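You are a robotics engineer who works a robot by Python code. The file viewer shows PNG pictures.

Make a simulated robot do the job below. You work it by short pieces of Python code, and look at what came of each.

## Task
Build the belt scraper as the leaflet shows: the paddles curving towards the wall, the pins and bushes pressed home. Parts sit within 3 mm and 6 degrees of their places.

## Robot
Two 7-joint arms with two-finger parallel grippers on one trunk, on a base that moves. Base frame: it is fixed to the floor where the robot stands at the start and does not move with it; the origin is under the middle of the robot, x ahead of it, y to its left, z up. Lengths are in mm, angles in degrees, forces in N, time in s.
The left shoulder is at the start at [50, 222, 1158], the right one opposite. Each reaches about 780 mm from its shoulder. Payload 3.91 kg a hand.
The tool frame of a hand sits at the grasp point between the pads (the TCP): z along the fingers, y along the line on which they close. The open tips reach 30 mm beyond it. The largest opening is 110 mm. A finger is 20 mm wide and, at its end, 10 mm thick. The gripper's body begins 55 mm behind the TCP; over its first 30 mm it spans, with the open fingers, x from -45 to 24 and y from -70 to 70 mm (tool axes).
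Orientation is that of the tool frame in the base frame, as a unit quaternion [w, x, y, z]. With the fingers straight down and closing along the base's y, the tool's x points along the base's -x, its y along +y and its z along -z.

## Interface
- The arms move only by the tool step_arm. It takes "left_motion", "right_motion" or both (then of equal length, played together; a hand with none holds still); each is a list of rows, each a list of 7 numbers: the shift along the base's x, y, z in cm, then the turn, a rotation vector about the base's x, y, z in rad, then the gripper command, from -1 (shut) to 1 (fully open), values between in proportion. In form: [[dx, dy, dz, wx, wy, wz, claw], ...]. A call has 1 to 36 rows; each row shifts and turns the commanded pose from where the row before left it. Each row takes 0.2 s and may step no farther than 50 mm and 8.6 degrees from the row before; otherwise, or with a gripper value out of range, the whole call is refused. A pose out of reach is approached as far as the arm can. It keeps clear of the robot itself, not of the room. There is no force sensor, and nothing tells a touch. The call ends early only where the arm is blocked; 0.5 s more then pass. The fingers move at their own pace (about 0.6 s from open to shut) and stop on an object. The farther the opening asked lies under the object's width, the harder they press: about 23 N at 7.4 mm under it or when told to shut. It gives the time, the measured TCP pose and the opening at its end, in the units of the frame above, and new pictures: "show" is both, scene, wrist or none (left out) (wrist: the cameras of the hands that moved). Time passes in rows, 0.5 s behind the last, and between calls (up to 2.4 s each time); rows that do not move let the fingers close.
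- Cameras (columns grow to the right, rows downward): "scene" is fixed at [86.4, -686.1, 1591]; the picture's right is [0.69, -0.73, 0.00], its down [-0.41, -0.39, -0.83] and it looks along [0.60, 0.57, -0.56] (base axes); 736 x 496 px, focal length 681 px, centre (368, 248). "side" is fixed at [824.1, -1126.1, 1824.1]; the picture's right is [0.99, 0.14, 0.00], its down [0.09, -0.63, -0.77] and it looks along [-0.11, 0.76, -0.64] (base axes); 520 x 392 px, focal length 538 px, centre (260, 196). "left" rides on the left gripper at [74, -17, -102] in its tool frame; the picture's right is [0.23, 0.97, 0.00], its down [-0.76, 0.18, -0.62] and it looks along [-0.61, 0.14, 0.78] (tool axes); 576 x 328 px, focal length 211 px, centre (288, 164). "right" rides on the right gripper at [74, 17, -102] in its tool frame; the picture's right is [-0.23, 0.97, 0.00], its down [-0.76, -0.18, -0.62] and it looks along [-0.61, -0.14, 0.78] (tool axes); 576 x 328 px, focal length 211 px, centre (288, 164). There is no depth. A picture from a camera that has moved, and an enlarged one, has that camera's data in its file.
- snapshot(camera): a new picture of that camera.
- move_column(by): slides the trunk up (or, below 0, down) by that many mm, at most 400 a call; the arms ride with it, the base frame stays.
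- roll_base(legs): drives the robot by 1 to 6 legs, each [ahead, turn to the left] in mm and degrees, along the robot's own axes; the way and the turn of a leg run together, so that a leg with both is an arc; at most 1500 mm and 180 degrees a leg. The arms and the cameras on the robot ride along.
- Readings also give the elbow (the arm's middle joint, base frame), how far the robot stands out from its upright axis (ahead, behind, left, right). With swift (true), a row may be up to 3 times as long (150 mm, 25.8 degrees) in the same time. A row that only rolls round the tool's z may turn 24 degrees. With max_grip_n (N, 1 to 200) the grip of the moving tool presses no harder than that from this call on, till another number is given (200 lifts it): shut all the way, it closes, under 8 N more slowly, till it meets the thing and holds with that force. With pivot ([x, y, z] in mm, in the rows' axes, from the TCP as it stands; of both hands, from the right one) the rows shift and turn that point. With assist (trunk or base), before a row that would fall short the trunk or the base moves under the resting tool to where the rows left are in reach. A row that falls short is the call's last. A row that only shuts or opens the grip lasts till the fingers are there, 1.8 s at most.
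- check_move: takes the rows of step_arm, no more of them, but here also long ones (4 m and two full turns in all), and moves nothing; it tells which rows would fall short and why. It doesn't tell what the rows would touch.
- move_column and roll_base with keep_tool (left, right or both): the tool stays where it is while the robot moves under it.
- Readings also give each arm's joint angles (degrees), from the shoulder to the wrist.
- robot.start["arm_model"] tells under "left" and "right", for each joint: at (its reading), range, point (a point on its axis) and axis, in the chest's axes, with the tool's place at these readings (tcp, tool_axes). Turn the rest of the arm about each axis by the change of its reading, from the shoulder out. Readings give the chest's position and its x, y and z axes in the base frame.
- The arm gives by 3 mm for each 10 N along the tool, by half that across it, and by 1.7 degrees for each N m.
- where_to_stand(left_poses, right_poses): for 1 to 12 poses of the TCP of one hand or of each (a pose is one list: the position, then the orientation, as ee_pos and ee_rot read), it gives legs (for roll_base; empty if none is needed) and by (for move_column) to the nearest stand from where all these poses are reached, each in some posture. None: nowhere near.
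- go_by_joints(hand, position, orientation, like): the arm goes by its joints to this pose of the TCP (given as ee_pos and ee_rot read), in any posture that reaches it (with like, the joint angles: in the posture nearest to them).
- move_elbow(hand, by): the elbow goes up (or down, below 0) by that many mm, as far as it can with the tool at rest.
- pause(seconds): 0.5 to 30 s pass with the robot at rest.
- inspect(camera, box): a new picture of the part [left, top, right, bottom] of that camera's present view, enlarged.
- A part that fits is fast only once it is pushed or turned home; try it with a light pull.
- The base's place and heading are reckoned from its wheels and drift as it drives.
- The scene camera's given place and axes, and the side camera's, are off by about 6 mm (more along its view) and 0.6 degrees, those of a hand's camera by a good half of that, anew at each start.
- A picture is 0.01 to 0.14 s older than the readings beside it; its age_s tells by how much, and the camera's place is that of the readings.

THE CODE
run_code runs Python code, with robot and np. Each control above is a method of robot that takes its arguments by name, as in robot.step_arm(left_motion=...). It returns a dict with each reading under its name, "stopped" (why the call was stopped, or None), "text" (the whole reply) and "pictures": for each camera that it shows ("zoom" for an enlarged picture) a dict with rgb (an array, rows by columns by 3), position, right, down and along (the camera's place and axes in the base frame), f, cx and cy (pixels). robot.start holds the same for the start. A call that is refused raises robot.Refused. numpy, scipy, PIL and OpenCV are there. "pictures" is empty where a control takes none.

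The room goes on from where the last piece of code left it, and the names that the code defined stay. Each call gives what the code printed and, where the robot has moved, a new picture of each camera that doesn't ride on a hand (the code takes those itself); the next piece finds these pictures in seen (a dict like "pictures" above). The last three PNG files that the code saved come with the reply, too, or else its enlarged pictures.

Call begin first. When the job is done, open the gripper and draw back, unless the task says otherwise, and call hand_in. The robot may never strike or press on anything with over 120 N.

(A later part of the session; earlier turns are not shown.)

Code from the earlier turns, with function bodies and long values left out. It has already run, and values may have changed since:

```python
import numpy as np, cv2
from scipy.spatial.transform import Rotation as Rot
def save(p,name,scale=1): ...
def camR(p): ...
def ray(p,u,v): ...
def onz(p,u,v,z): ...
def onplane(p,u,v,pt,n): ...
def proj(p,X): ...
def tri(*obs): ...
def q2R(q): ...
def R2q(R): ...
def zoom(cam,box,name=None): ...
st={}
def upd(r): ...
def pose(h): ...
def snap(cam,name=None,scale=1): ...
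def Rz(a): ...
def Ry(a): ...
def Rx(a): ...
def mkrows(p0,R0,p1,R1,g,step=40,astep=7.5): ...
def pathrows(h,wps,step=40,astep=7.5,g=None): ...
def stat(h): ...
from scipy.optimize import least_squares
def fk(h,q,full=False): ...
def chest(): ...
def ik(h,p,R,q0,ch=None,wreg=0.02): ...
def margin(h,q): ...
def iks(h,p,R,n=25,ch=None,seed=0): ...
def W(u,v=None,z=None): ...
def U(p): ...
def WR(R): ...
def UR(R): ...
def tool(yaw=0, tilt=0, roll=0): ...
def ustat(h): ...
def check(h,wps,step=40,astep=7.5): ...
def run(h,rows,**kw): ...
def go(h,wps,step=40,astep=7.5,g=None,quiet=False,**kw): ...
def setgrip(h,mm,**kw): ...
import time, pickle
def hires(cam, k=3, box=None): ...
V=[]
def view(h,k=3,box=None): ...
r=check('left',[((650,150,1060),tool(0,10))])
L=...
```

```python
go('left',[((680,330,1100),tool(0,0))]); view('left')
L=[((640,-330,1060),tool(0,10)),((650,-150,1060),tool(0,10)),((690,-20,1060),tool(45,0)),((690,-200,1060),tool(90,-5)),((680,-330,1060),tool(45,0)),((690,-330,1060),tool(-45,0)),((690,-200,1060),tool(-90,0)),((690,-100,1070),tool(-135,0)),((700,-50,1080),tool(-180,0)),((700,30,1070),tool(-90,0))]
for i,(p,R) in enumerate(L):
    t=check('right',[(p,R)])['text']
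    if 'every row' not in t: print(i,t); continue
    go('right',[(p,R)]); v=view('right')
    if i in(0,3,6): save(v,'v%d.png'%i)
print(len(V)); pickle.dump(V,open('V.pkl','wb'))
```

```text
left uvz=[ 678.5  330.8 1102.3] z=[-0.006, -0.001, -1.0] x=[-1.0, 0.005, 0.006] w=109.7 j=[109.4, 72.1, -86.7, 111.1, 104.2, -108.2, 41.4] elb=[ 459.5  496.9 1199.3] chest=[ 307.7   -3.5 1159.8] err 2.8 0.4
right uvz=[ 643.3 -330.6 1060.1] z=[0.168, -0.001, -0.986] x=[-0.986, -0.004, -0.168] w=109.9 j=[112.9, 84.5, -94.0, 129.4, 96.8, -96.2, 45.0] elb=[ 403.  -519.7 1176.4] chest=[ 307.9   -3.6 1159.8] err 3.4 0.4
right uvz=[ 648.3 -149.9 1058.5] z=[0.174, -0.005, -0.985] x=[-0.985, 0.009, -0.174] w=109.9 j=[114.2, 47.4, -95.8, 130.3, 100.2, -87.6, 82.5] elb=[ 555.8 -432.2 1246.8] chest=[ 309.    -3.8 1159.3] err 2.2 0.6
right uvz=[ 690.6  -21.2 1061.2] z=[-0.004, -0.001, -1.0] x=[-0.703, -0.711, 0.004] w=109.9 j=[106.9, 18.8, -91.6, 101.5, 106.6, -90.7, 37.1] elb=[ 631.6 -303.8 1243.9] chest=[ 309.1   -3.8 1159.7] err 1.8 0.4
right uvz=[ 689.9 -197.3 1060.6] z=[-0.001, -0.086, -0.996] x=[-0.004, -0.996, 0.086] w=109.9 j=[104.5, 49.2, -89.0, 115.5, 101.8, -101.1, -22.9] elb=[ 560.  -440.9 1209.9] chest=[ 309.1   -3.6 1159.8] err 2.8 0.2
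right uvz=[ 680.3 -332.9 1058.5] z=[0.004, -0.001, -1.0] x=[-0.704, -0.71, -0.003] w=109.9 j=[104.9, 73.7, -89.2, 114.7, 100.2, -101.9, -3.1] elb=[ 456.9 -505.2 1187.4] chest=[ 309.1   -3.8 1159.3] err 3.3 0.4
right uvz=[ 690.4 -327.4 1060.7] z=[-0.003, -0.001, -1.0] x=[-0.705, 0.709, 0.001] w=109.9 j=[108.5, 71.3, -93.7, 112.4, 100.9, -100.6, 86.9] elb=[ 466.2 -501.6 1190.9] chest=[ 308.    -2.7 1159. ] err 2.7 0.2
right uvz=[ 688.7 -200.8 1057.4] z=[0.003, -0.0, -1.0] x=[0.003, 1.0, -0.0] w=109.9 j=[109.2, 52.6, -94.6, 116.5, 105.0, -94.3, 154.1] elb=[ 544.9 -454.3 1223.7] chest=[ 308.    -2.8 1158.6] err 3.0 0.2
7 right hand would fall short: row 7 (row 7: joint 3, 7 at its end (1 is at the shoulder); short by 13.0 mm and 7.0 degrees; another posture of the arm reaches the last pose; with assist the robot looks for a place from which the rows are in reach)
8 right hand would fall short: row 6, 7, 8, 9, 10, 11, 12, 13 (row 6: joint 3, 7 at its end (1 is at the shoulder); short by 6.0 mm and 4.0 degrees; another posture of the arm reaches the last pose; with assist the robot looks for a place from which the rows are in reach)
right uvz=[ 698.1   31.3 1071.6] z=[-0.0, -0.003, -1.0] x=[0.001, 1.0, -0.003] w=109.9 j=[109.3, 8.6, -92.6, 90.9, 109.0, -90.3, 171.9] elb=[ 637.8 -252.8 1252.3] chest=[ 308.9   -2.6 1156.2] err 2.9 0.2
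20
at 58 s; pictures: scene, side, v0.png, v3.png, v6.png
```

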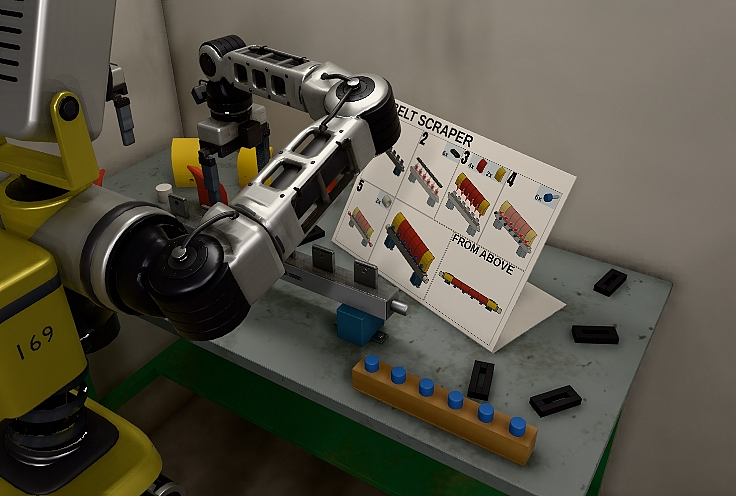

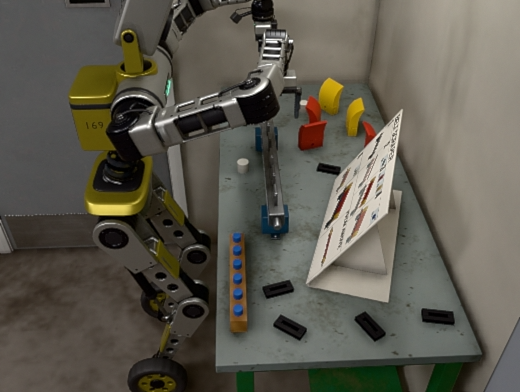

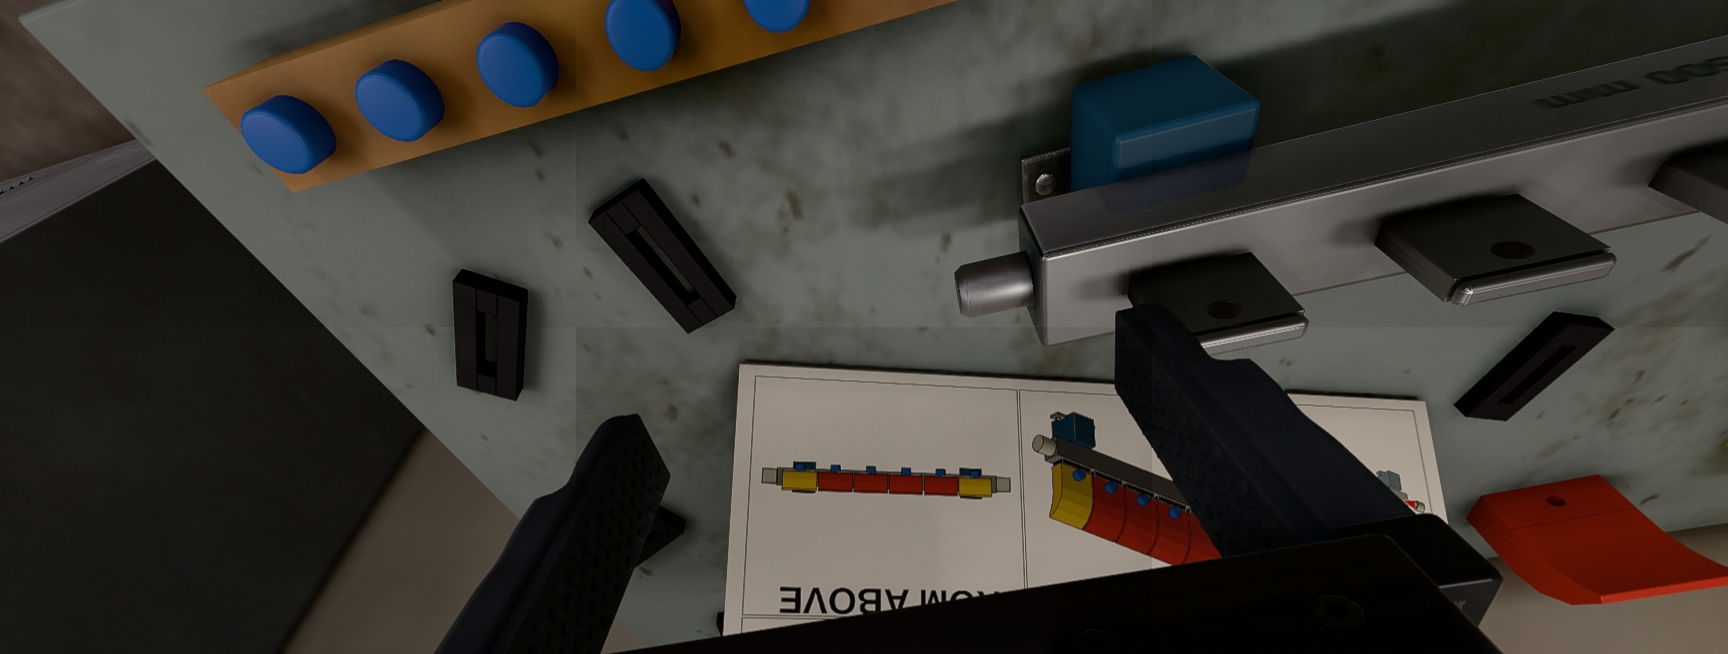

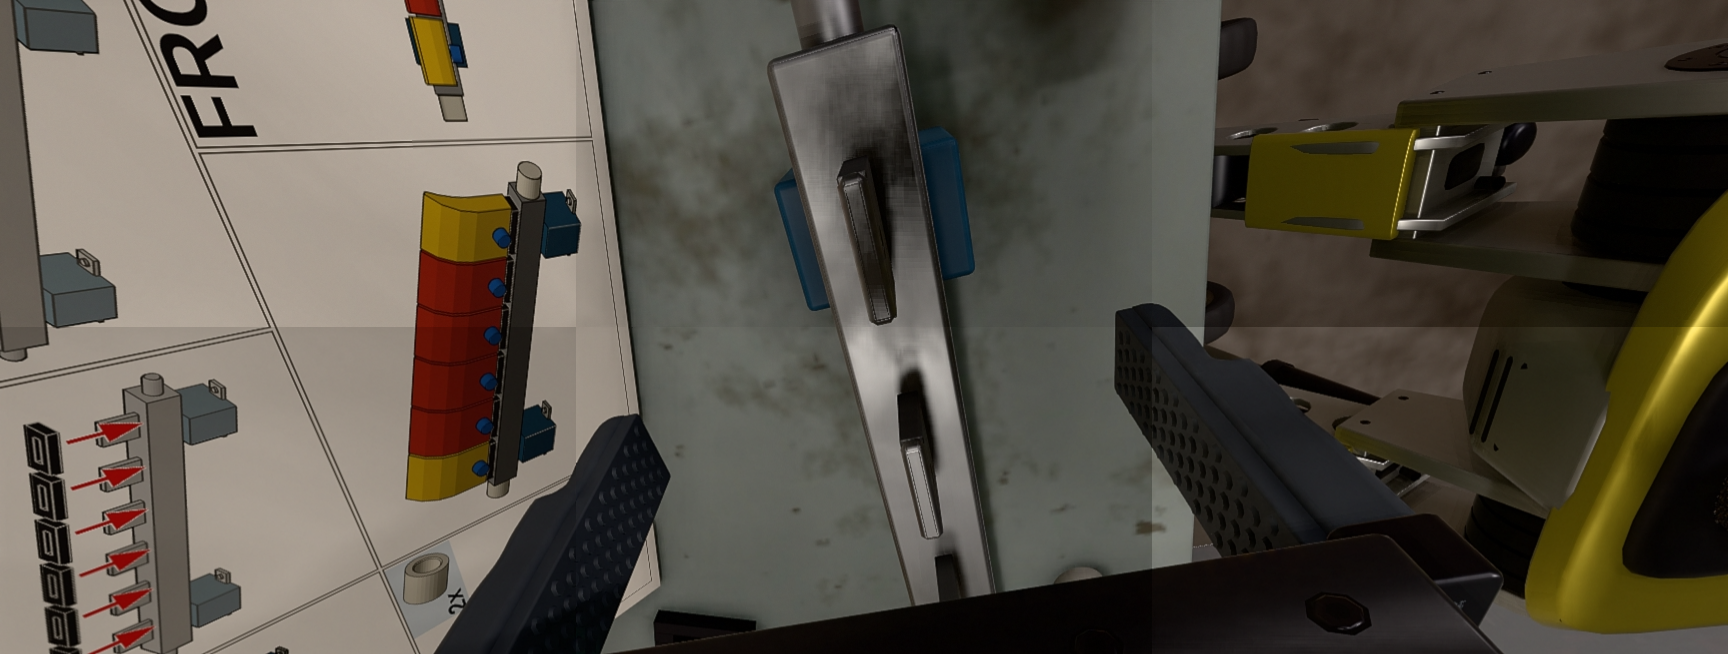

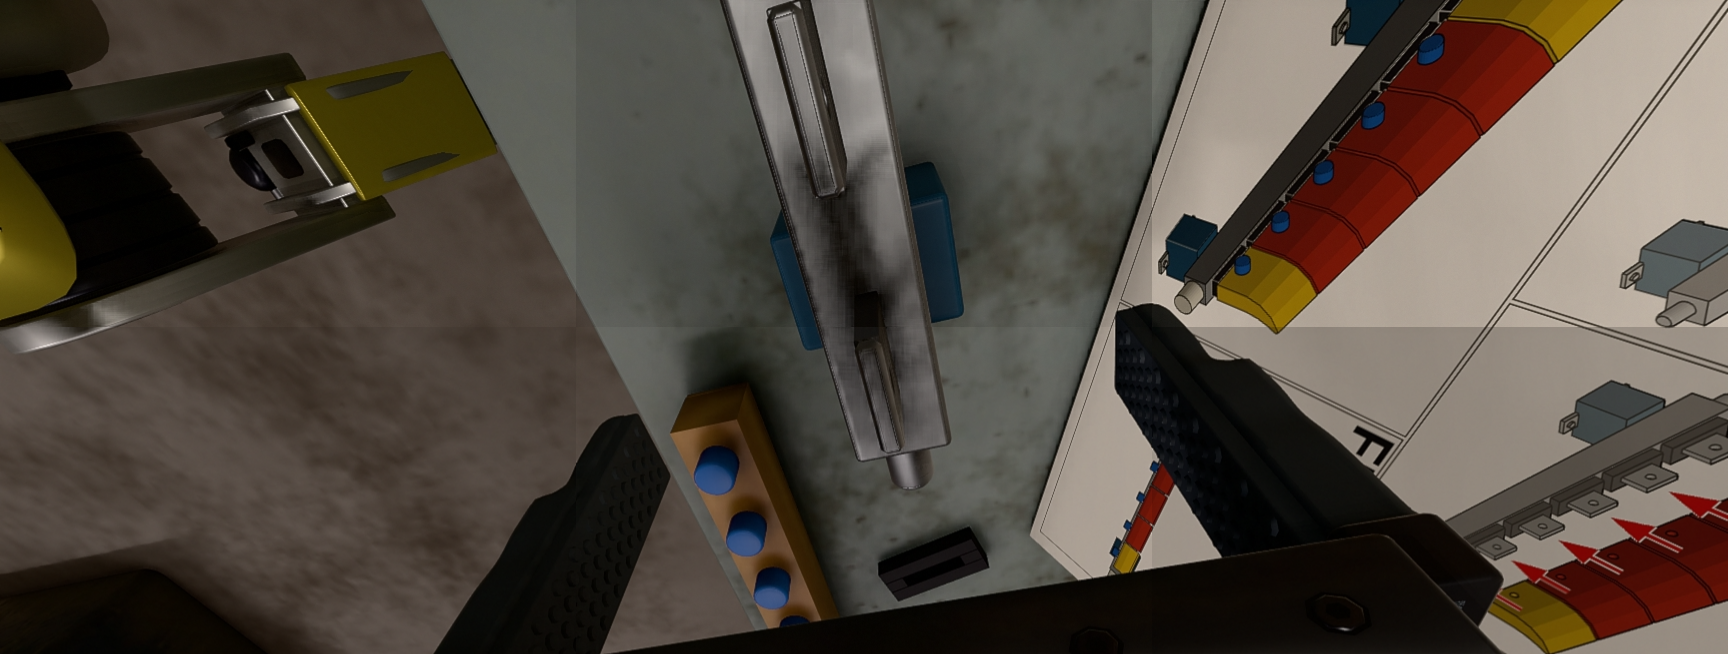

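```python
lib5 = r'''
PPM=2.0; UMIN,UMAX,VMIN,VMAX=530,1110,-620,620
def cam_of(p):
    return np.array(p['position'],float),camR(p).T   # centre, camera-to-base
def with_cam(p,c,Rc):
    q=dict(p); q['position']=np.array(c); q['right'],q['down'],q['along']=Rc.T; return q
def handmask(p):
    # rough mask of the gripper, fingers open
    H,Wd=p['rgb'].shape[:2]; m=np.ones((H,Wd),np.uint8)
    if p.get('cam')=='left':
        polys=[[(565,285),(632,295),(632,400),(545,530),(1150,625),(1050,470),(1090,395),(1135,398),(1215,480),(1330,660),(1330,1000),(0,1000),(150,640),(235,530),(300,480),(345,478),(480,345),(525,340)]]
    elif p.get('cam')=='right':
        polys=[[(1728-x,y) for x,y in [(565,285),(632,295),(632,400),(545,530),(1150,625),(1045,470),(1080,400),(1135,398),(1215,480),(1330,660),(1330,1000),(0,1000),(150,640),(215,560),(280,500),(345,478),(470,345),(525,340)]]]
    else: polys=[]
    for P in polys:
        P=np.array(P,float); P=(P-[864,492])/631.9*p['f']+[p['cx'],p['cy']]
        cv2.fillPoly(m,[P.astype(np.int32)],0)
    return m
def planeH(p,z):
    # ortho pixel (col=v, row=u) -> picture index
    c,Rc=cam_of(p); K=np.array([[p['f'],0,p['cx']-0.5],[0,p['f'],p['cy']-0.5],[0,0,1]])
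    o=W(UMAX,VMAX,z); ev=(W(UMAX,VMAX-1/PPM,z)-o); eu=(W(UMAX-1/PPM,VMAX,z)-o)
    return K@Rc.T@np.c_[ev,eu,o-c]
def ortho(p,z,color=False):
    Hm=planeH(p,z); size=(int((VMAX-VMIN)*PPM),int((UMAX-UMIN)*PPM))
    rgb=p['rgb']
    im=cv2.warpPerspective(rgb,Hm,size,flags=cv2.INTER_LINEAR|cv2.WARP_INVERSE_MAP)
    m=cv2.warpPerspective(handmask(p),Hm,size,flags=cv2.INTER_NEAREST|cv2.WARP_INVERSE_MAP)
    xx,yy=np.meshgrid(np.arange(size[0]),np.arange(size[1]))
    w=Hm[2,0]*xx+Hm[2,1]*yy+Hm[2,2]
    m=m*(w>20)
    if color: return im*m[...,None]
    c,_=cam_of(p); cu=U(c)
    d=np.sqrt((VMAX-xx/PPM-cu[1])**2+(UMAX-yy/PPM-cu[0])**2)
    m=m*(d<1.5*(cu[2]-z))
    f=cv2.GaussianBlur(im.astype(np.float32),(0,0),1.5)+1
    r,g,b=f[...,0],f[...,1],f[...,2]
    tab=(g>22)&(r/g<1.06)&(r/g>0.8)&(b/g>0.6)&(b/g<1.06)
    m=(m*tab).astype(np.uint8)
    L=np.log(im.astype(np.float32).mean(2)+3)
    hp=cv2.GaussianBlur(L,(0,0),1.3)-cv2.GaussianBlur(L,(0,0),7)
    return hp.astype(np.float32),cv2.erode(m,np.ones((9,9),np.uint8))
def matchortho(A,B,half=24,search=18,stride=24,thr=0.8):
    (a,ma),(b,mb)=A,B; k=2*half+1
    ok=cv2.erode(ma,np.ones((k,k),np.uint8),borderValue=0)&cv2.erode(mb,np.ones((k,k),np.uint8),borderValue=0)
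    out=[]; e=half+search+1
    ys,xs=np.nonzero(ok[::stride,::stride])
    for y,x in zip(ys*stride,xs*stride):
        if y<e or x<e or y>=a.shape[0]-e or x>=a.shape[1]-e: continue
        t=a[y-half:y+half+1,x-half:x+half+1]
        if t.std()<0.008 or t.std()>0.12: continue
        gx=np.diff(t,axis=1)[1:];gy=np.diff(t,axis=0)[:,1:]
        ev=np.linalg.eigvalsh([[(gx*gx).sum(),(gx*gy).sum()],[(gx*gy).sum(),(gy*gy).sum()]])
        if ev[0]<0.25*ev[1]: continue
        r=cv2.matchTemplate(b[y-half-search:y+half+search+1,x-half-search:x+half+search+1],t,cv2.TM_CCOEFF_NORMED)
        _,mx,_,(i,j)=cv2.minMaxLoc(r)
        if mx<thr or i in(0,2*search) or j in(0,2*search): continue
        dx=0.5*(r[j,i-1]-r[j,i+1])/(r[j,i-1]-2*mx+r[j,i+1]); dy=0.5*(r[j-1,i]-r[j+1,i])/(r[j-1,i]-2*mx+r[j+1,i])
        out.append((x,y,x+i-search+dx,y+j-search+dy,mx))
    return np.array(out).reshape(-1,5)
def o2cam(p,z,xy):
    h=np.c_[xy,np.ones(len(xy))]@planeH(p,z).T; uv=h[:,:2]/h[:,2:]+0.5
    return np.c_[(uv[:,0]-p['cx'])/p['f'],(uv[:,1]-p['cy'])/p['f'],np.ones(len(uv))]
'''
open('lib5.py','w').write(lib5); exec(lib5)
t=time.time()
O=[ortho(p,832) for p in V]
M={}
for i in range(len(V)):
    for j in range(i+1,len(V)):
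        m=matchortho(O[i],O[j],search=24)
        if len(m)>=5: M[i,j]=m
print(time.time()-t,len(M),sum(len(m) for m in M.values()))
for k,m in M.items(): print(k,len(m),np.median(m[:,2:4]-m[:,:2],0)/PPM,end=' | ')
a=np.zeros(O[0][0].shape+(3,),np.uint8)
for p in V:
    o=ortho(p,832,True); mm=ortho(p,832)[1]>0; a[mm]=o[mm]
save(a,'a.png',0.7)
```

```text
9.958066463470459 57 3359
(0, 2) 107 [-8.2 -2.6] | (0, 3) 88 [7.8 4.8] | (0, 4) 90 [8.1 6.8] | (0, 8) 20 [-0.4  5.5] | (0, 9) 46 [-9.5  9.9] | (0, 11) 203 [2.8 0.8] | (0, 19) 38 [-3.7  8.1] | (1, 12) 87 [-5.2 -2.5] | (1, 13) 72 [ 6.9 -3. ] | (1, 14) 59 [4.9 2.4] | (1, 15) 56 [-4.2  8. ] | (1, 16) 123 [-8.   3.6] | (1, 17) 90 [1.9 2.1] | (1, 18) 47 [9.5 7.1] | (2, 8) 22 [6.5 9.4] | (2, 9) 11 [-2.2 11.5] | (2, 10) 8 [-6.7 11.7] | (2, 11) 96 [10.5  3.5] | (3, 4) 180 [0.4 2. ] | (3, 5) 43 [-5.6 11.3] | (3, 7) 68 [-0.2  8.8] | (3, 8) 67 [-10.6  -0.3] | (3, 11) 146 [-4.9 -4.1] | (4, 5) 67 [-6.1  9.3] | (4, 6) 12 [-11.6  10.7] | (4, 7) 83 [-0.8  6.7] | (4, 8) 9 [-9.9 -2. ] | (4, 11) 131 [-5.2 -6. ] | (5, 6) 57 [-6.4  1.8] | (5, 7) 99 [ 6.2 -3. ] | (5, 9) 54 [-11.1  -7. ] | (5, 19) 46 [-7.5 -9.3] | (6, 7) 10 [11.2 -4.6] | (6, 9) 21 [-4.1 -9.4] | (6, 10) 39 [-10.1  -8.8] | (6, 18) 10 [-11.5 -10.3] | (6, 19) 92 [  0.3 -10.1] | (7, 8) 12 [-8.3 -8.4] | (8, 9) 51 [-9.   3.7] | (8, 10) 11 [-11.4   4. ] | (8, 11) 38 [ 5.1 -5.1] | (8, 19) 28 [-5.7  4.3] | (9, 10) 81 [-3.7 -0.8] | (10, 14) 27 [-9.  -5.5] | (11, 19) 19 [-8.1  7.1] | (12, 16) 87 [-2.3  6.4] | (12, 17) 71 [7.2 4.9] | (13, 14) 6 [4.2 8.1] | (13, 17) 60 [-5.7  6.1] | (13, 18) 14 [ 4.4 11.3] | (14, 15) 37 [-11.4   5.2] | (14, 17) 6 [-7.6 -0.9] | (14, 18) 21 [1.6 3.9] | (15, 16) 95 [-5.9 -5.7] | (15, 17) 15 [ 3.4 -6.4] | (16, 17) 125 [ 9.6 -1.4] | (17, 18) 58 [9.7 5.2] |
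at 58 s; pictures: a.png
```

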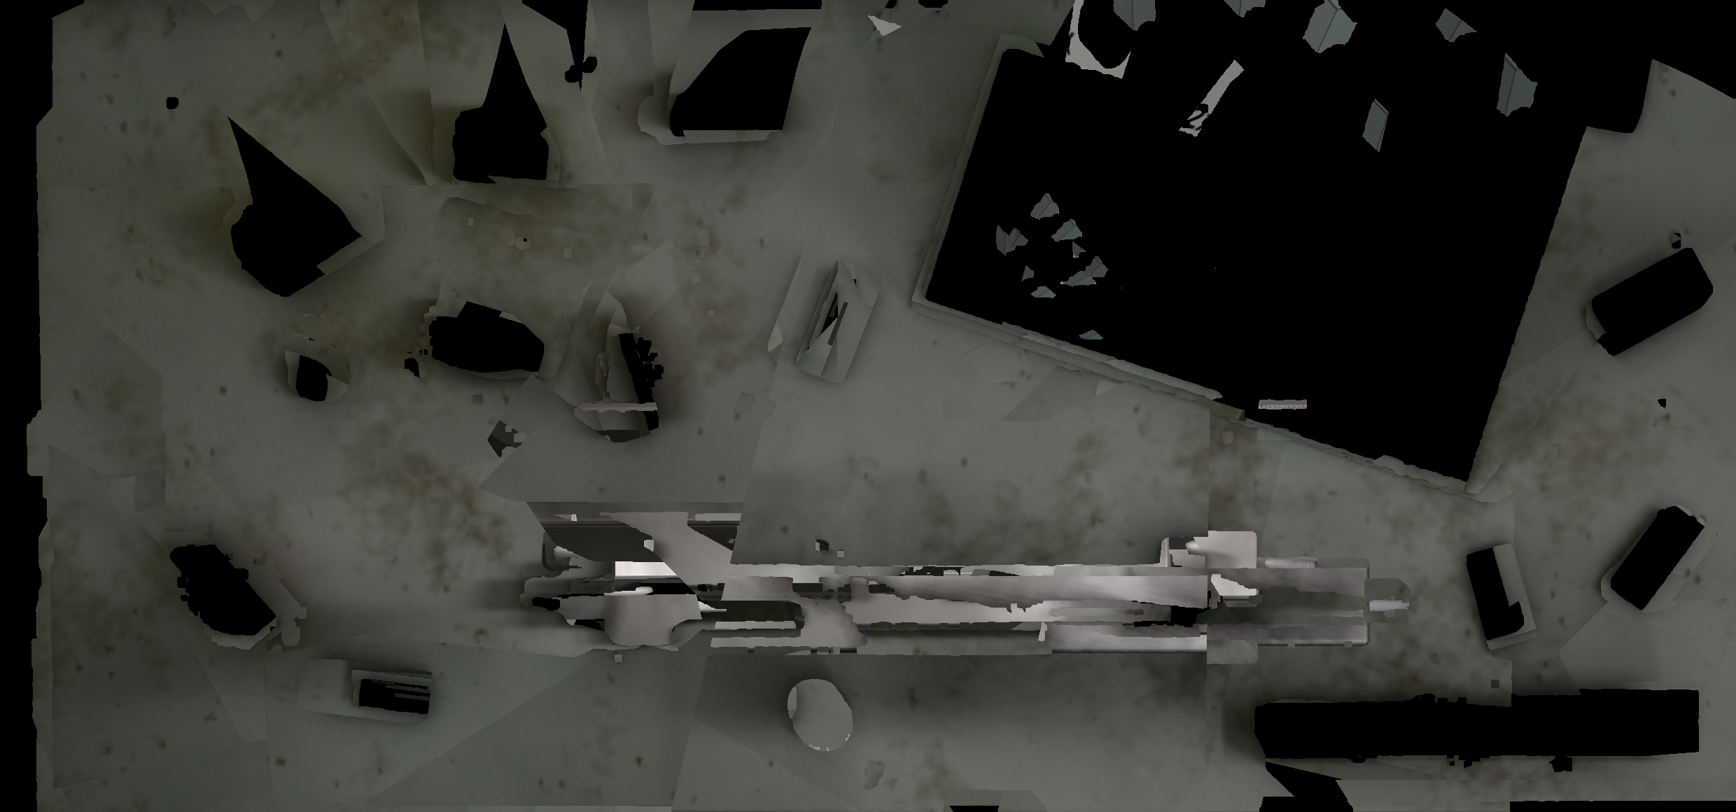

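```python
lib6 = r'''
from scipy.sparse import lil_matrix
HE={'left':np.zeros(6),'right':np.zeros(6)}   # correction in the camera's own axes: shift mm, turn deg
def corr(c,Rc,e):
    return c+Rc@e[:3], Rc@Rot.from_rotvec(np.radians(e[3:])).as_matrix()
def hit(c,Rc,d,z):
    D=d@Rc.T; return c[:2]+D[:,:2]*((z-c[2])/D[:,2])[:,None]
def ba(Vs,pairs,z0,sp=0.7,sa=0.1,x0=None):
    n=len(Vs); cams=[cam_of(p) for p in Vs]
    def unpack(x):
        he={'left':x[1:7],'right':x[7:13]}; dv=x[13:].reshape(n,6)
        cs=[]
        for (c,Rc),p,e in zip(cams,Vs,dv):
            c,Rc=corr(c,Rc,he[p['cam']]); cs.append((c+e[:3],Rot.from_rotvec(np.radians(e[3:])).as_matrix()@Rc))
        return x[0],he,dv,cs
    def f(x,raw=False):
        z,he,dv,cs=unpack(x); r=[]
        for (i,j),(a,b) in pairs.items():
            r.append((hit(*cs[i],a,z)-hit(*cs[j],b,z)).ravel())
        r=np.concatenate(r)
        if raw: return r
        r=r/0.3; r=np.sign(r)*np.sqrt(np.log1p(r*r))*0.5
        return np.r_[r,(dv/[sp,sp,sp,sa,sa,sa]).ravel(),x[1:13]/np.array([3,3,3,.4,.4,.4]*2)]
    if x0 is None: x0=np.r_[z0,np.zeros(12+6*n)]
    s=least_squares(f,x0,max_nfev=60,x_scale='jac')
    r=f(s.x,True); cov=np.linalg.inv(s.jac.T@s.jac)
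    print('median res',np.median(np.abs(r)),'90%',np.percentile(np.abs(r),90),'cost',s.cost,'sd',np.round(np.sqrt(np.diag(cov))[:13],2).tolist())
    return s.x,unpack(s.x)
'''
open('lib6.py','w').write(lib6); exec(lib6)
np.set_printoptions(precision=2,suppress=True,linewidth=150)
pairs={(i,j):(o2cam(V[i],832,m[:,:2]),o2cam(V[j],832,m[:,2:4])) for (i,j),m in M.items()}
x,(ZT,he,dv,cs)=ba(V,pairs,845)
print(ZT,he)
VC=[with_cam(p,*c) for p,c in zip(V,cs)]
O=[ortho(p,ZT) for p in VC]
pairs={}
for i in range(len(V)):
    for j in range(i+1,len(V)):
        m=matchortho(O[i],O[j],search=6)
        if len(m)>=5: pairs[i,j]=(o2cam(VC[i],ZT,m[:,:2]),o2cam(VC[j],ZT,m[:,2:4]))
print(len(pairs),sum(len(a) for a,b in pairs.values()))
x,(ZT,he,dv,cs)=ba(V,pairs,845,x0=x)
print(ZT,he)
VC=[with_cam(p,*c) for p,c in zip(V,cs)]
for p,e in zip(V,dv): print(p['cam'],e,p['tR'].T@(p['position']-p['tp']))
```

```text
median res 0.07317525081960241 90% 0.24147910793092262 cost 188.8655314821923 sd [1.54, 0.28, 0.97, 1.11, 0.03, 0.05, 0.05, 0.38, 0.97, 1.18, 0.05, 0.06, 0.06]
849.726740260088 {'left': array([-0.07,  1.94, -1.09,  0.51,  0.11,  0.31]), 'right': array([-2.94,  0.15, -0.64,  0.32,  0.15, -0.03])}
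125 6329
median res 0.06878438440634227 90% 0.23368297393069498 cost 305.2808385223748 sd [1.49, 0.26, 0.95, 1.08, 0.03, 0.04, 0.05, 0.33, 0.93, 1.13, 0.04, 0.05, 0.05]
849.9035781176889 {'left': array([-0.04,  2.03, -1.12,  0.52,  0.11,  0.3 ]), 'right': array([-2.8 ,  0.25, -0.74,  0.31,  0.14, -0.05])}
left [-0.33  0.65 -0.05 -0.    0.1  -0.01] [  72.5   -17.22 -102.24]
right [0.35 0.41 0.11 0.06 0.02 0.03] [  71.06   16.48 -100.21]
left [-0.54 -0.67 -0.24  0.02 -0.04  0.01] [  73.23  -17.14 -100.89]
left [ 0.31  0.29  0.76  0.06 -0.   -0.06] [  74.96  -17.02 -100.52]
left [-0.2   0.52 -0.62 -0.05  0.06 -0.02] [  72.78  -17.07 -102.68]
left [ 0.15 -1.12  0.39 -0.03  0.01  0.01] [  75.49  -17.57 -100.14]
left [-0.6  -0.01  0.42  0.01 -0.01  0.1 ] [  76.03  -17.02 -101.3 ]
left [ 0.04  0.29 -0.83  0.01 -0.04 -0.07] [  73.45  -16.82 -101.13]
left [ 0.24 -0.17 -0.26 -0.04  0.03  0.  ] [  73.44  -17.   -100.83]
left [ 1.32 -0.81  0.31  0.05  0.    0.05] [  73.22  -15.42 -101.14]
left [-0.35 -0.75  0.67  0.02 -0.03 -0.03] [  73.95  -17.05 -101.28]
left [ 0.6   0.2  -0.45 -0.01  0.03 -0.  ] [  74.05  -17.65 -100.77]
right [ 0.85 -1.03 -0.44 -0.07 -0.01 -0.01] [  74.2    17.83 -101.04]
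right [-0.96 -0.31 -0.02  0.    0.02 -0.04] [  70.72   17.63 -101.33]
right [-0.67  0.3   0.14  0.03 -0.01 -0.05] [  72.78   16.89 -100.26]
right [-0.02  0.6  -0.68 -0.05 -0.04  0.  ] [  75.49   16.29 -101.75]
right [ 0.31  0.48  0.36  0.07 -0.    0.05] [  73.94   17.26 -101.5 ]
right [-0.24  0.52  0.23  0.04  0.   -0.08] [  71.68   17.26 -100.27]
right [ 0.27  0.14 -0.17  0.   -0.01  0.04] [  72.87   16.97 -102.68]
right [-0.51  0.46  0.37 -0.01  0.03  0.06] [ 72.25  19.77 -99.37]
at 58 s; pictures: none, as the robot has not moved
```

```python
HE=he; ZT=850.
def T(*obs):
    X,e=tri(*[(VC[i] if isinstance(i,int) else i,u,v) for i,u,v in obs]); return U(X),e
print('hole L front',T((2,918,371),(0,660,205)))
print('hole 2 front',T((2,675,321),(0,423,149)))
print('hole 3 front',T((2,402,267),(0,155,88)))
print('hole R front',T((12,1222,310),(1,963,287)))
print('hole R2 front',T((12,1514,249),(1,1139,247)))
print('beam corner front-top-left',T((2,1059,312),(0,811,176)))
print('beam corner back-top-left',T((2,1022,393),(0,797,268),(6,767,434)))
print('beam corner front-top-right',T((12,1042,254),(1,858,260),(15,898,27)))
print('beam corner back-top-right',T((12,1046,344),(1,872,326),(15,769,63)))
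def rect(p,o,ea,eb,ra,rb,ppm=8,grid=10,gain=1.0,lines=None):
    # picture of the plane o+a*ea+b*eb (table frame); a to the right, b upward
    o=np.array(o,float);ea=np.array(ea,float);eb=np.array(eb,float)
    a=ra[0]+(np.arange(int((ra[1]-ra[0])*ppm))+.5)/ppm; b=rb[1]-(np.arange(int((rb[1]-rb[0])*ppm))+.5)/ppm
    X=o+a[None,:,None]*ea+b[:,None,None]*eb
    uv=(proj(p,W(X))-0.5).astype(np.float32)
    im=cv2.remap(p['rgb'],uv[...,0],uv[...,1],cv2.INTER_CUBIC)
    if gain!=1: im=(255*(im/255.)**(1/gain)).astype(np.uint8)
    im=np.ascontiguousarray(im)
    if grid:
        ov=im.copy()
        for t in np.arange(np.ceil(ra[0]/grid)*grid,ra[1],grid):
            x=int((t-ra[0])*ppm); cv2.line(ov,(x,0),(x,im.shape[0]),(0,255,255),1); cv2.putText(im,'%g'%t,(x+2,12),0,0.4,(255,255,0),1); cv2.putText(ov,'%g'%t,(x+2,12),0,0.4,(255,255,0),1)
        for t in np.arange(np.ceil(rb[0]/grid)*grid,rb[1],grid):
            y=int((rb[1]-t)*ppm); cv2.line(ov,(0,y),(im.shape[1],y),(0,255,255),1); cv2.putText(im,'%g'%t,(2,y-2),0,0.4,(255,255,0),1); cv2.putText(ov,'%g'%t,(2,y-2),0,0.4,(255,255,0),1)
        im=cv2.addWeighted(im,0.7,ov,0.3,0)
    return im
def tile(ims,ncol):
    h=max(i.shape[0] for i in ims);w=max(i.shape[1] for i in ims); n=int(np.ceil(len(ims)/ncol))
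    out=np.zeros((n*(h+4),ncol*(w+4),3),np.uint8)
    for k,i in enumerate(ims):
        y=(k//ncol)*(h+4);x=(k%ncol)*(w+4); out[y:y+i.shape[0],x:x+i.shape[1]]=i
    return out
```

```text
hole L front (array([681.72, 175.27, 978.82]), [0.3, 0.3])
hole 2 front (array([682.05,  95.64, 977.98]), [0.1, 0.1])
hole 3 front (array([682.45,  15.29, 978.48]), [0.1, 0.1])
hole R front (array([ 683.77, -224.79,  977.4 ]), [0.2, 0.2])
hole R2 front (array([ 682.56, -144.85,  978.78]), [0.2, 0.2])
beam corner front-top-left (array([667.55, 225.26, 945.59]), [0.1, 0.1])
beam corner back-top-left (array([703.67, 225.25, 948.31]), [0.6, 0.5, 1.1])
beam corner front-top-right (array([ 668.75, -273.13,  948.16]), [0.5, 1.0, 0.6])
beam corner back-top-right (array([ 705.81, -273.22,  948.05]), [0.7, 0.3, 0.7])
at 58 s; pictures: none, as the robot has not moved
```

```python
ims=[]
ims.append(rect(VC[2],(681.7,175.3,0),(0,-1,0),(0,0,1),(-55,35),(935,1000),gain=1.6))
ims.append(rect(VC[13],(683.2,-144.7,0),(0,-1,0),(0,0,1),(-45,45),(935,1000),gain=1.6))
ims.append(rect(VC[6],(689.7,175.3,0),(0,-1,0),(0,0,1),(-55,35),(935,1000),gain=1.6))
ims.append(rect(VC[12],(683.5,-224.7,0),(0,-1,0),(0,0,1),(-35,55),(935,1000),gain=1.6))
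save(tile(ims,2),'a.png')
ims=[]
for i in (15,18,12,16):
    ims.append(rect(VC[i],(687,-224.7,990),(0,-1,0),(1,0,0),(-45,45),(-25,25),gain=1.3))
save(tile(ims,2),'b.png')
ims=[]
for i in (15,18,12,16):
    ims.append(rect(VC[i],(687,-224.7,948),(0,-1,0),(1,0,0),(-30,60),(-25,25),gain=1.3))
save(tile(ims,2),'c.png')
```

```text
at 58 s; pictures: a.png, b.png, c.png
```

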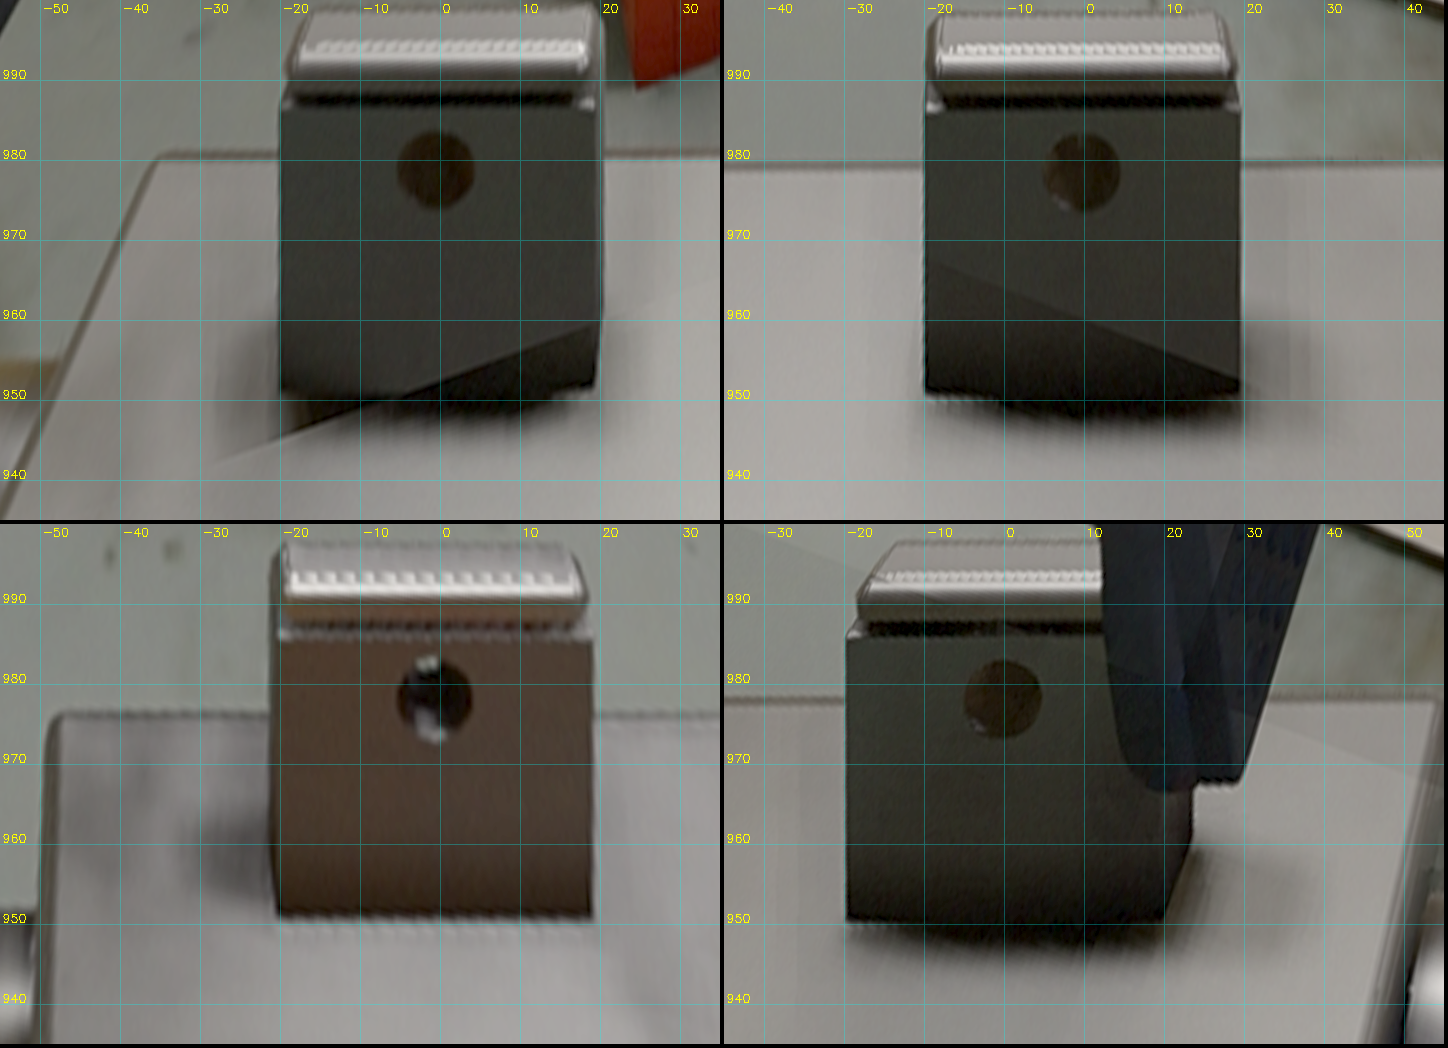

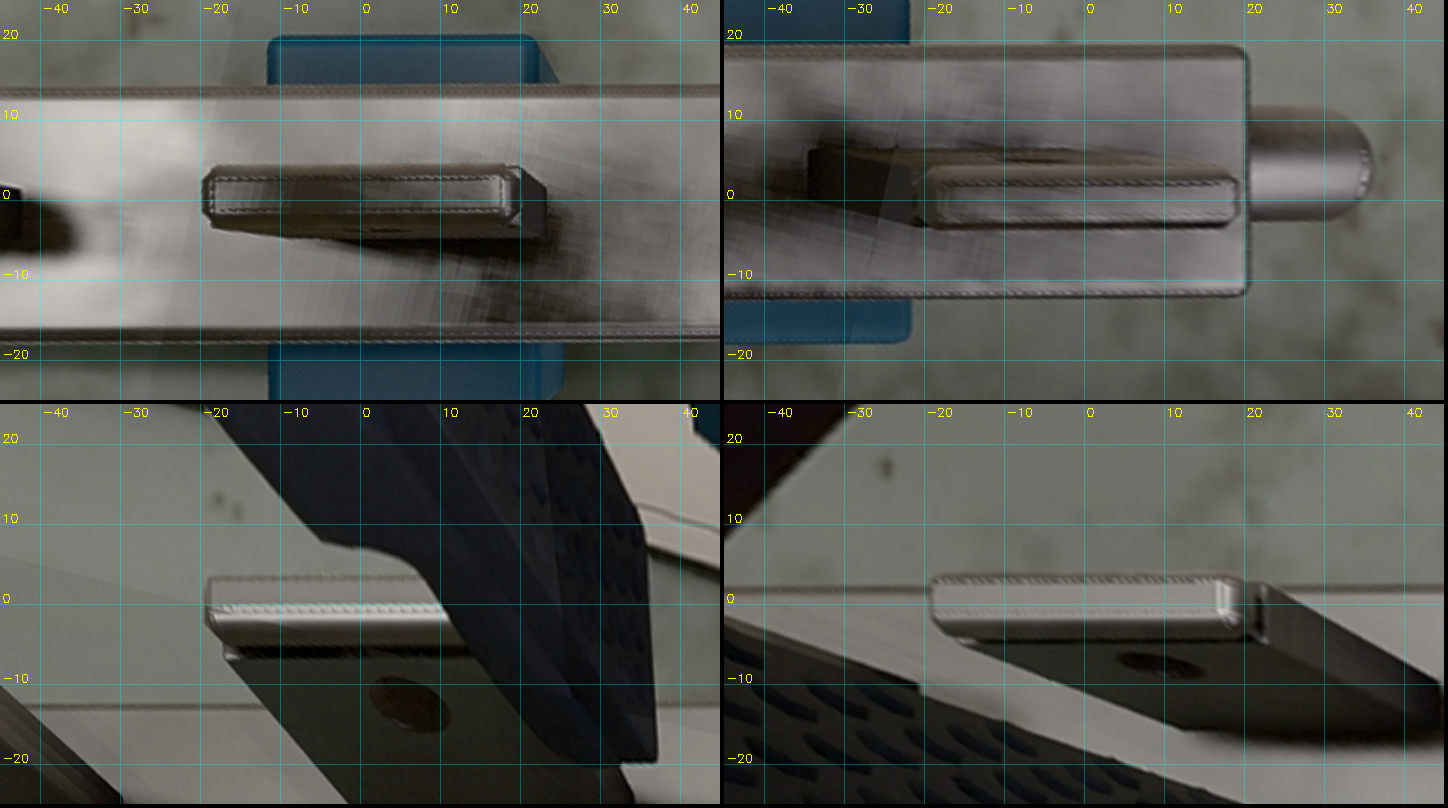

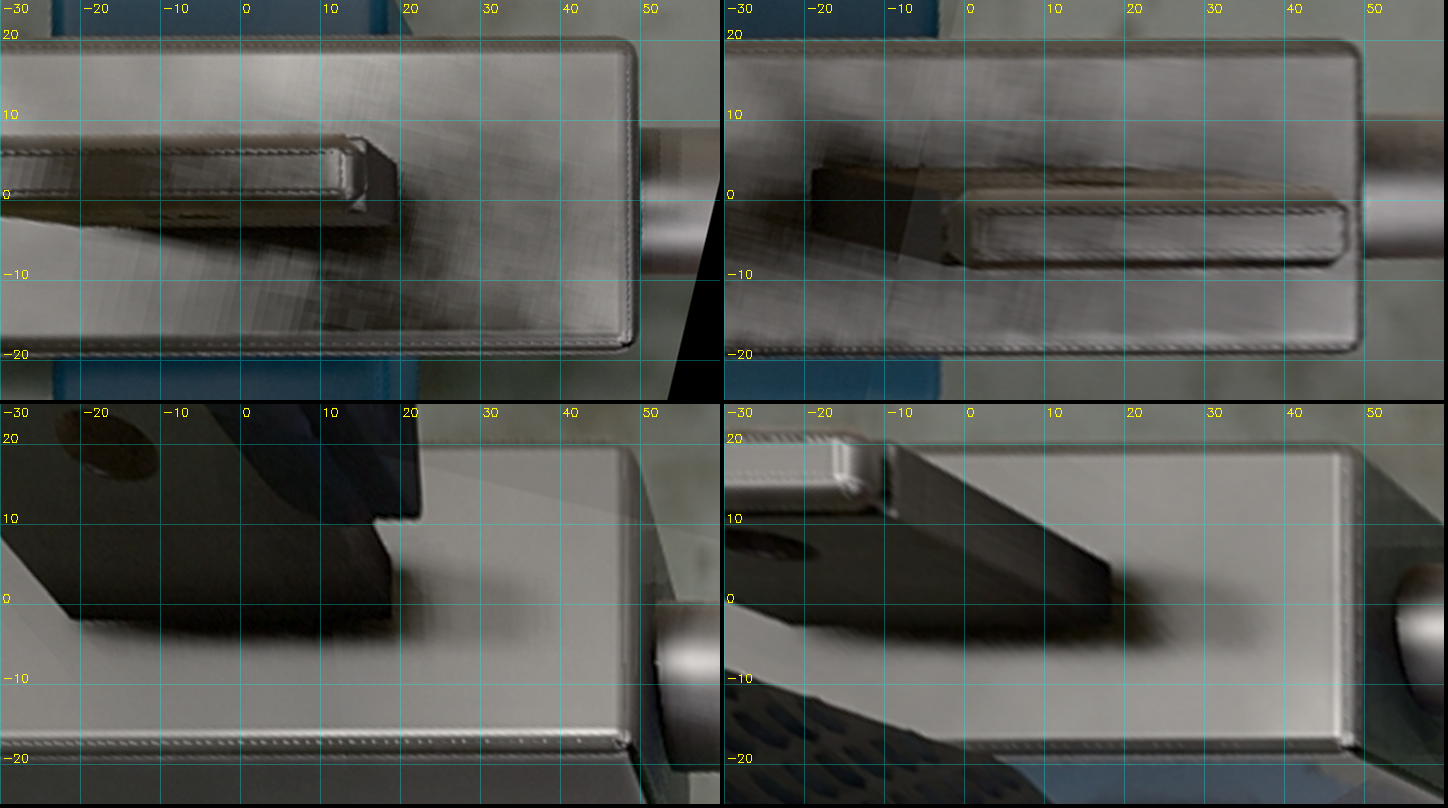

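```python
c0=W(686.55,-24.3,0); TH=10.94; T0=c0.copy(); TH0,T00=TH,T0.copy()
UMIN,UMAX,VMIN,VMAX=-160,430,-600,640
def Z(i,u,v,z=850): return U(onz(VC[i] if isinstance(i,int) else i,u,v,z))
print('Y2 base',Z(4,1257,196),Z(4,1262,345),Z(8,1158,276),Z(8,1014,310))
print('Y2 tip',T((4,1561,167),(8,1205,471)),T((4,1524,376),(8,1042,496)))
print('Y1 base',Z(8,773,309),Z(8,898,344),' tip',Z(8,733,488,960),Z(8,870,518,960))
print('R3 base',Z(9,330,88),Z(9,476,241))
print('R0 base',Z(6,308,187),Z(6,442,323),Z(2,1356,289),Z(2,1423,266))
print('R2 base',Z(8,848,70),Z(8,992,163),Z(9,797,259),Z(9,850,251))
print('R1 base',Z(2,797,378),Z(2,843,376),Z(3,682,460),Z(3,783,520))
print('sp6',Z(4,651,159,862),Z(4,721,182,862),Z(4,686,329,862),Z(4,623,308,862))
print('sp6 tri',T((4,651,159),(2,1400,141)),T((4,721,182),(2,1339,208)),T((4,623,308),(2,1258,68)))
print('bush2',T((4,1160,226),(8,1198,195),(3,1073,353)))
print('bush1',Z(3,222,346,880))
save(tile([VC[i]['rgb'] for i in (5,7)],1),'a.png')
save(tile([VC[i]['rgb'] for i in (10,11)],1),'b.png')
```

```text
Y2 base [199.6  433.61 850.  ] [239.75 368.36 850.  ] [198.82 434.17 850.  ] [237.6  370.19 850.  ]
Y2 tip (array([233.95, 456.02, 950.04]), [0.1, 0.1]) (array([273.77, 391.04, 950.05]), [0.1, 0.1])
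Y1 base [271.23 237.98 850.  ] [277.45 313.59 850.  ]  tip [298.1  235.84 960.  ] [304.09 307.6  960.  ]
R3 base [313.12  90.52 850.  ] [310.75 166.05 850.  ]
R0 base [ 42.81 479.52 850.  ] [-14.97 430.44 850.  ] [-14.4  430.38 850.  ] [-32.35 452.14 850.  ]
R2 base [143.04 256.44 850.  ] [164.63 328.43 850.  ] [170.17 247.28 850.  ] [144.05 255.86 850.  ]
R1 base [109.52 160.92 850.  ] [101.56 187.18 850.  ] [101.6  186.86 850.  ] [172.42 209.5  850.  ]
sp6 [-78.81 386.81 862.  ] [-48.4  384.47 862.  ] [-57.38 316.27 862.  ] [-87.48 320.06 862.  ]
sp6 tri (array([-79.17, 386.82, 861.13]), [0.2, 0.2]) (array([-49.32, 384.52, 859.25]), [0.6, 0.6]) (array([-88.85, 317.78, 854.7 ]), [0.6, 0.6])
bush2 (array([143.76, 410.03, 880.17]), [0.6, 0.1, 0.6])
bush1 [-78.11  67.81 880.  ]
at 58 s; pictures: a.png, b.png
```

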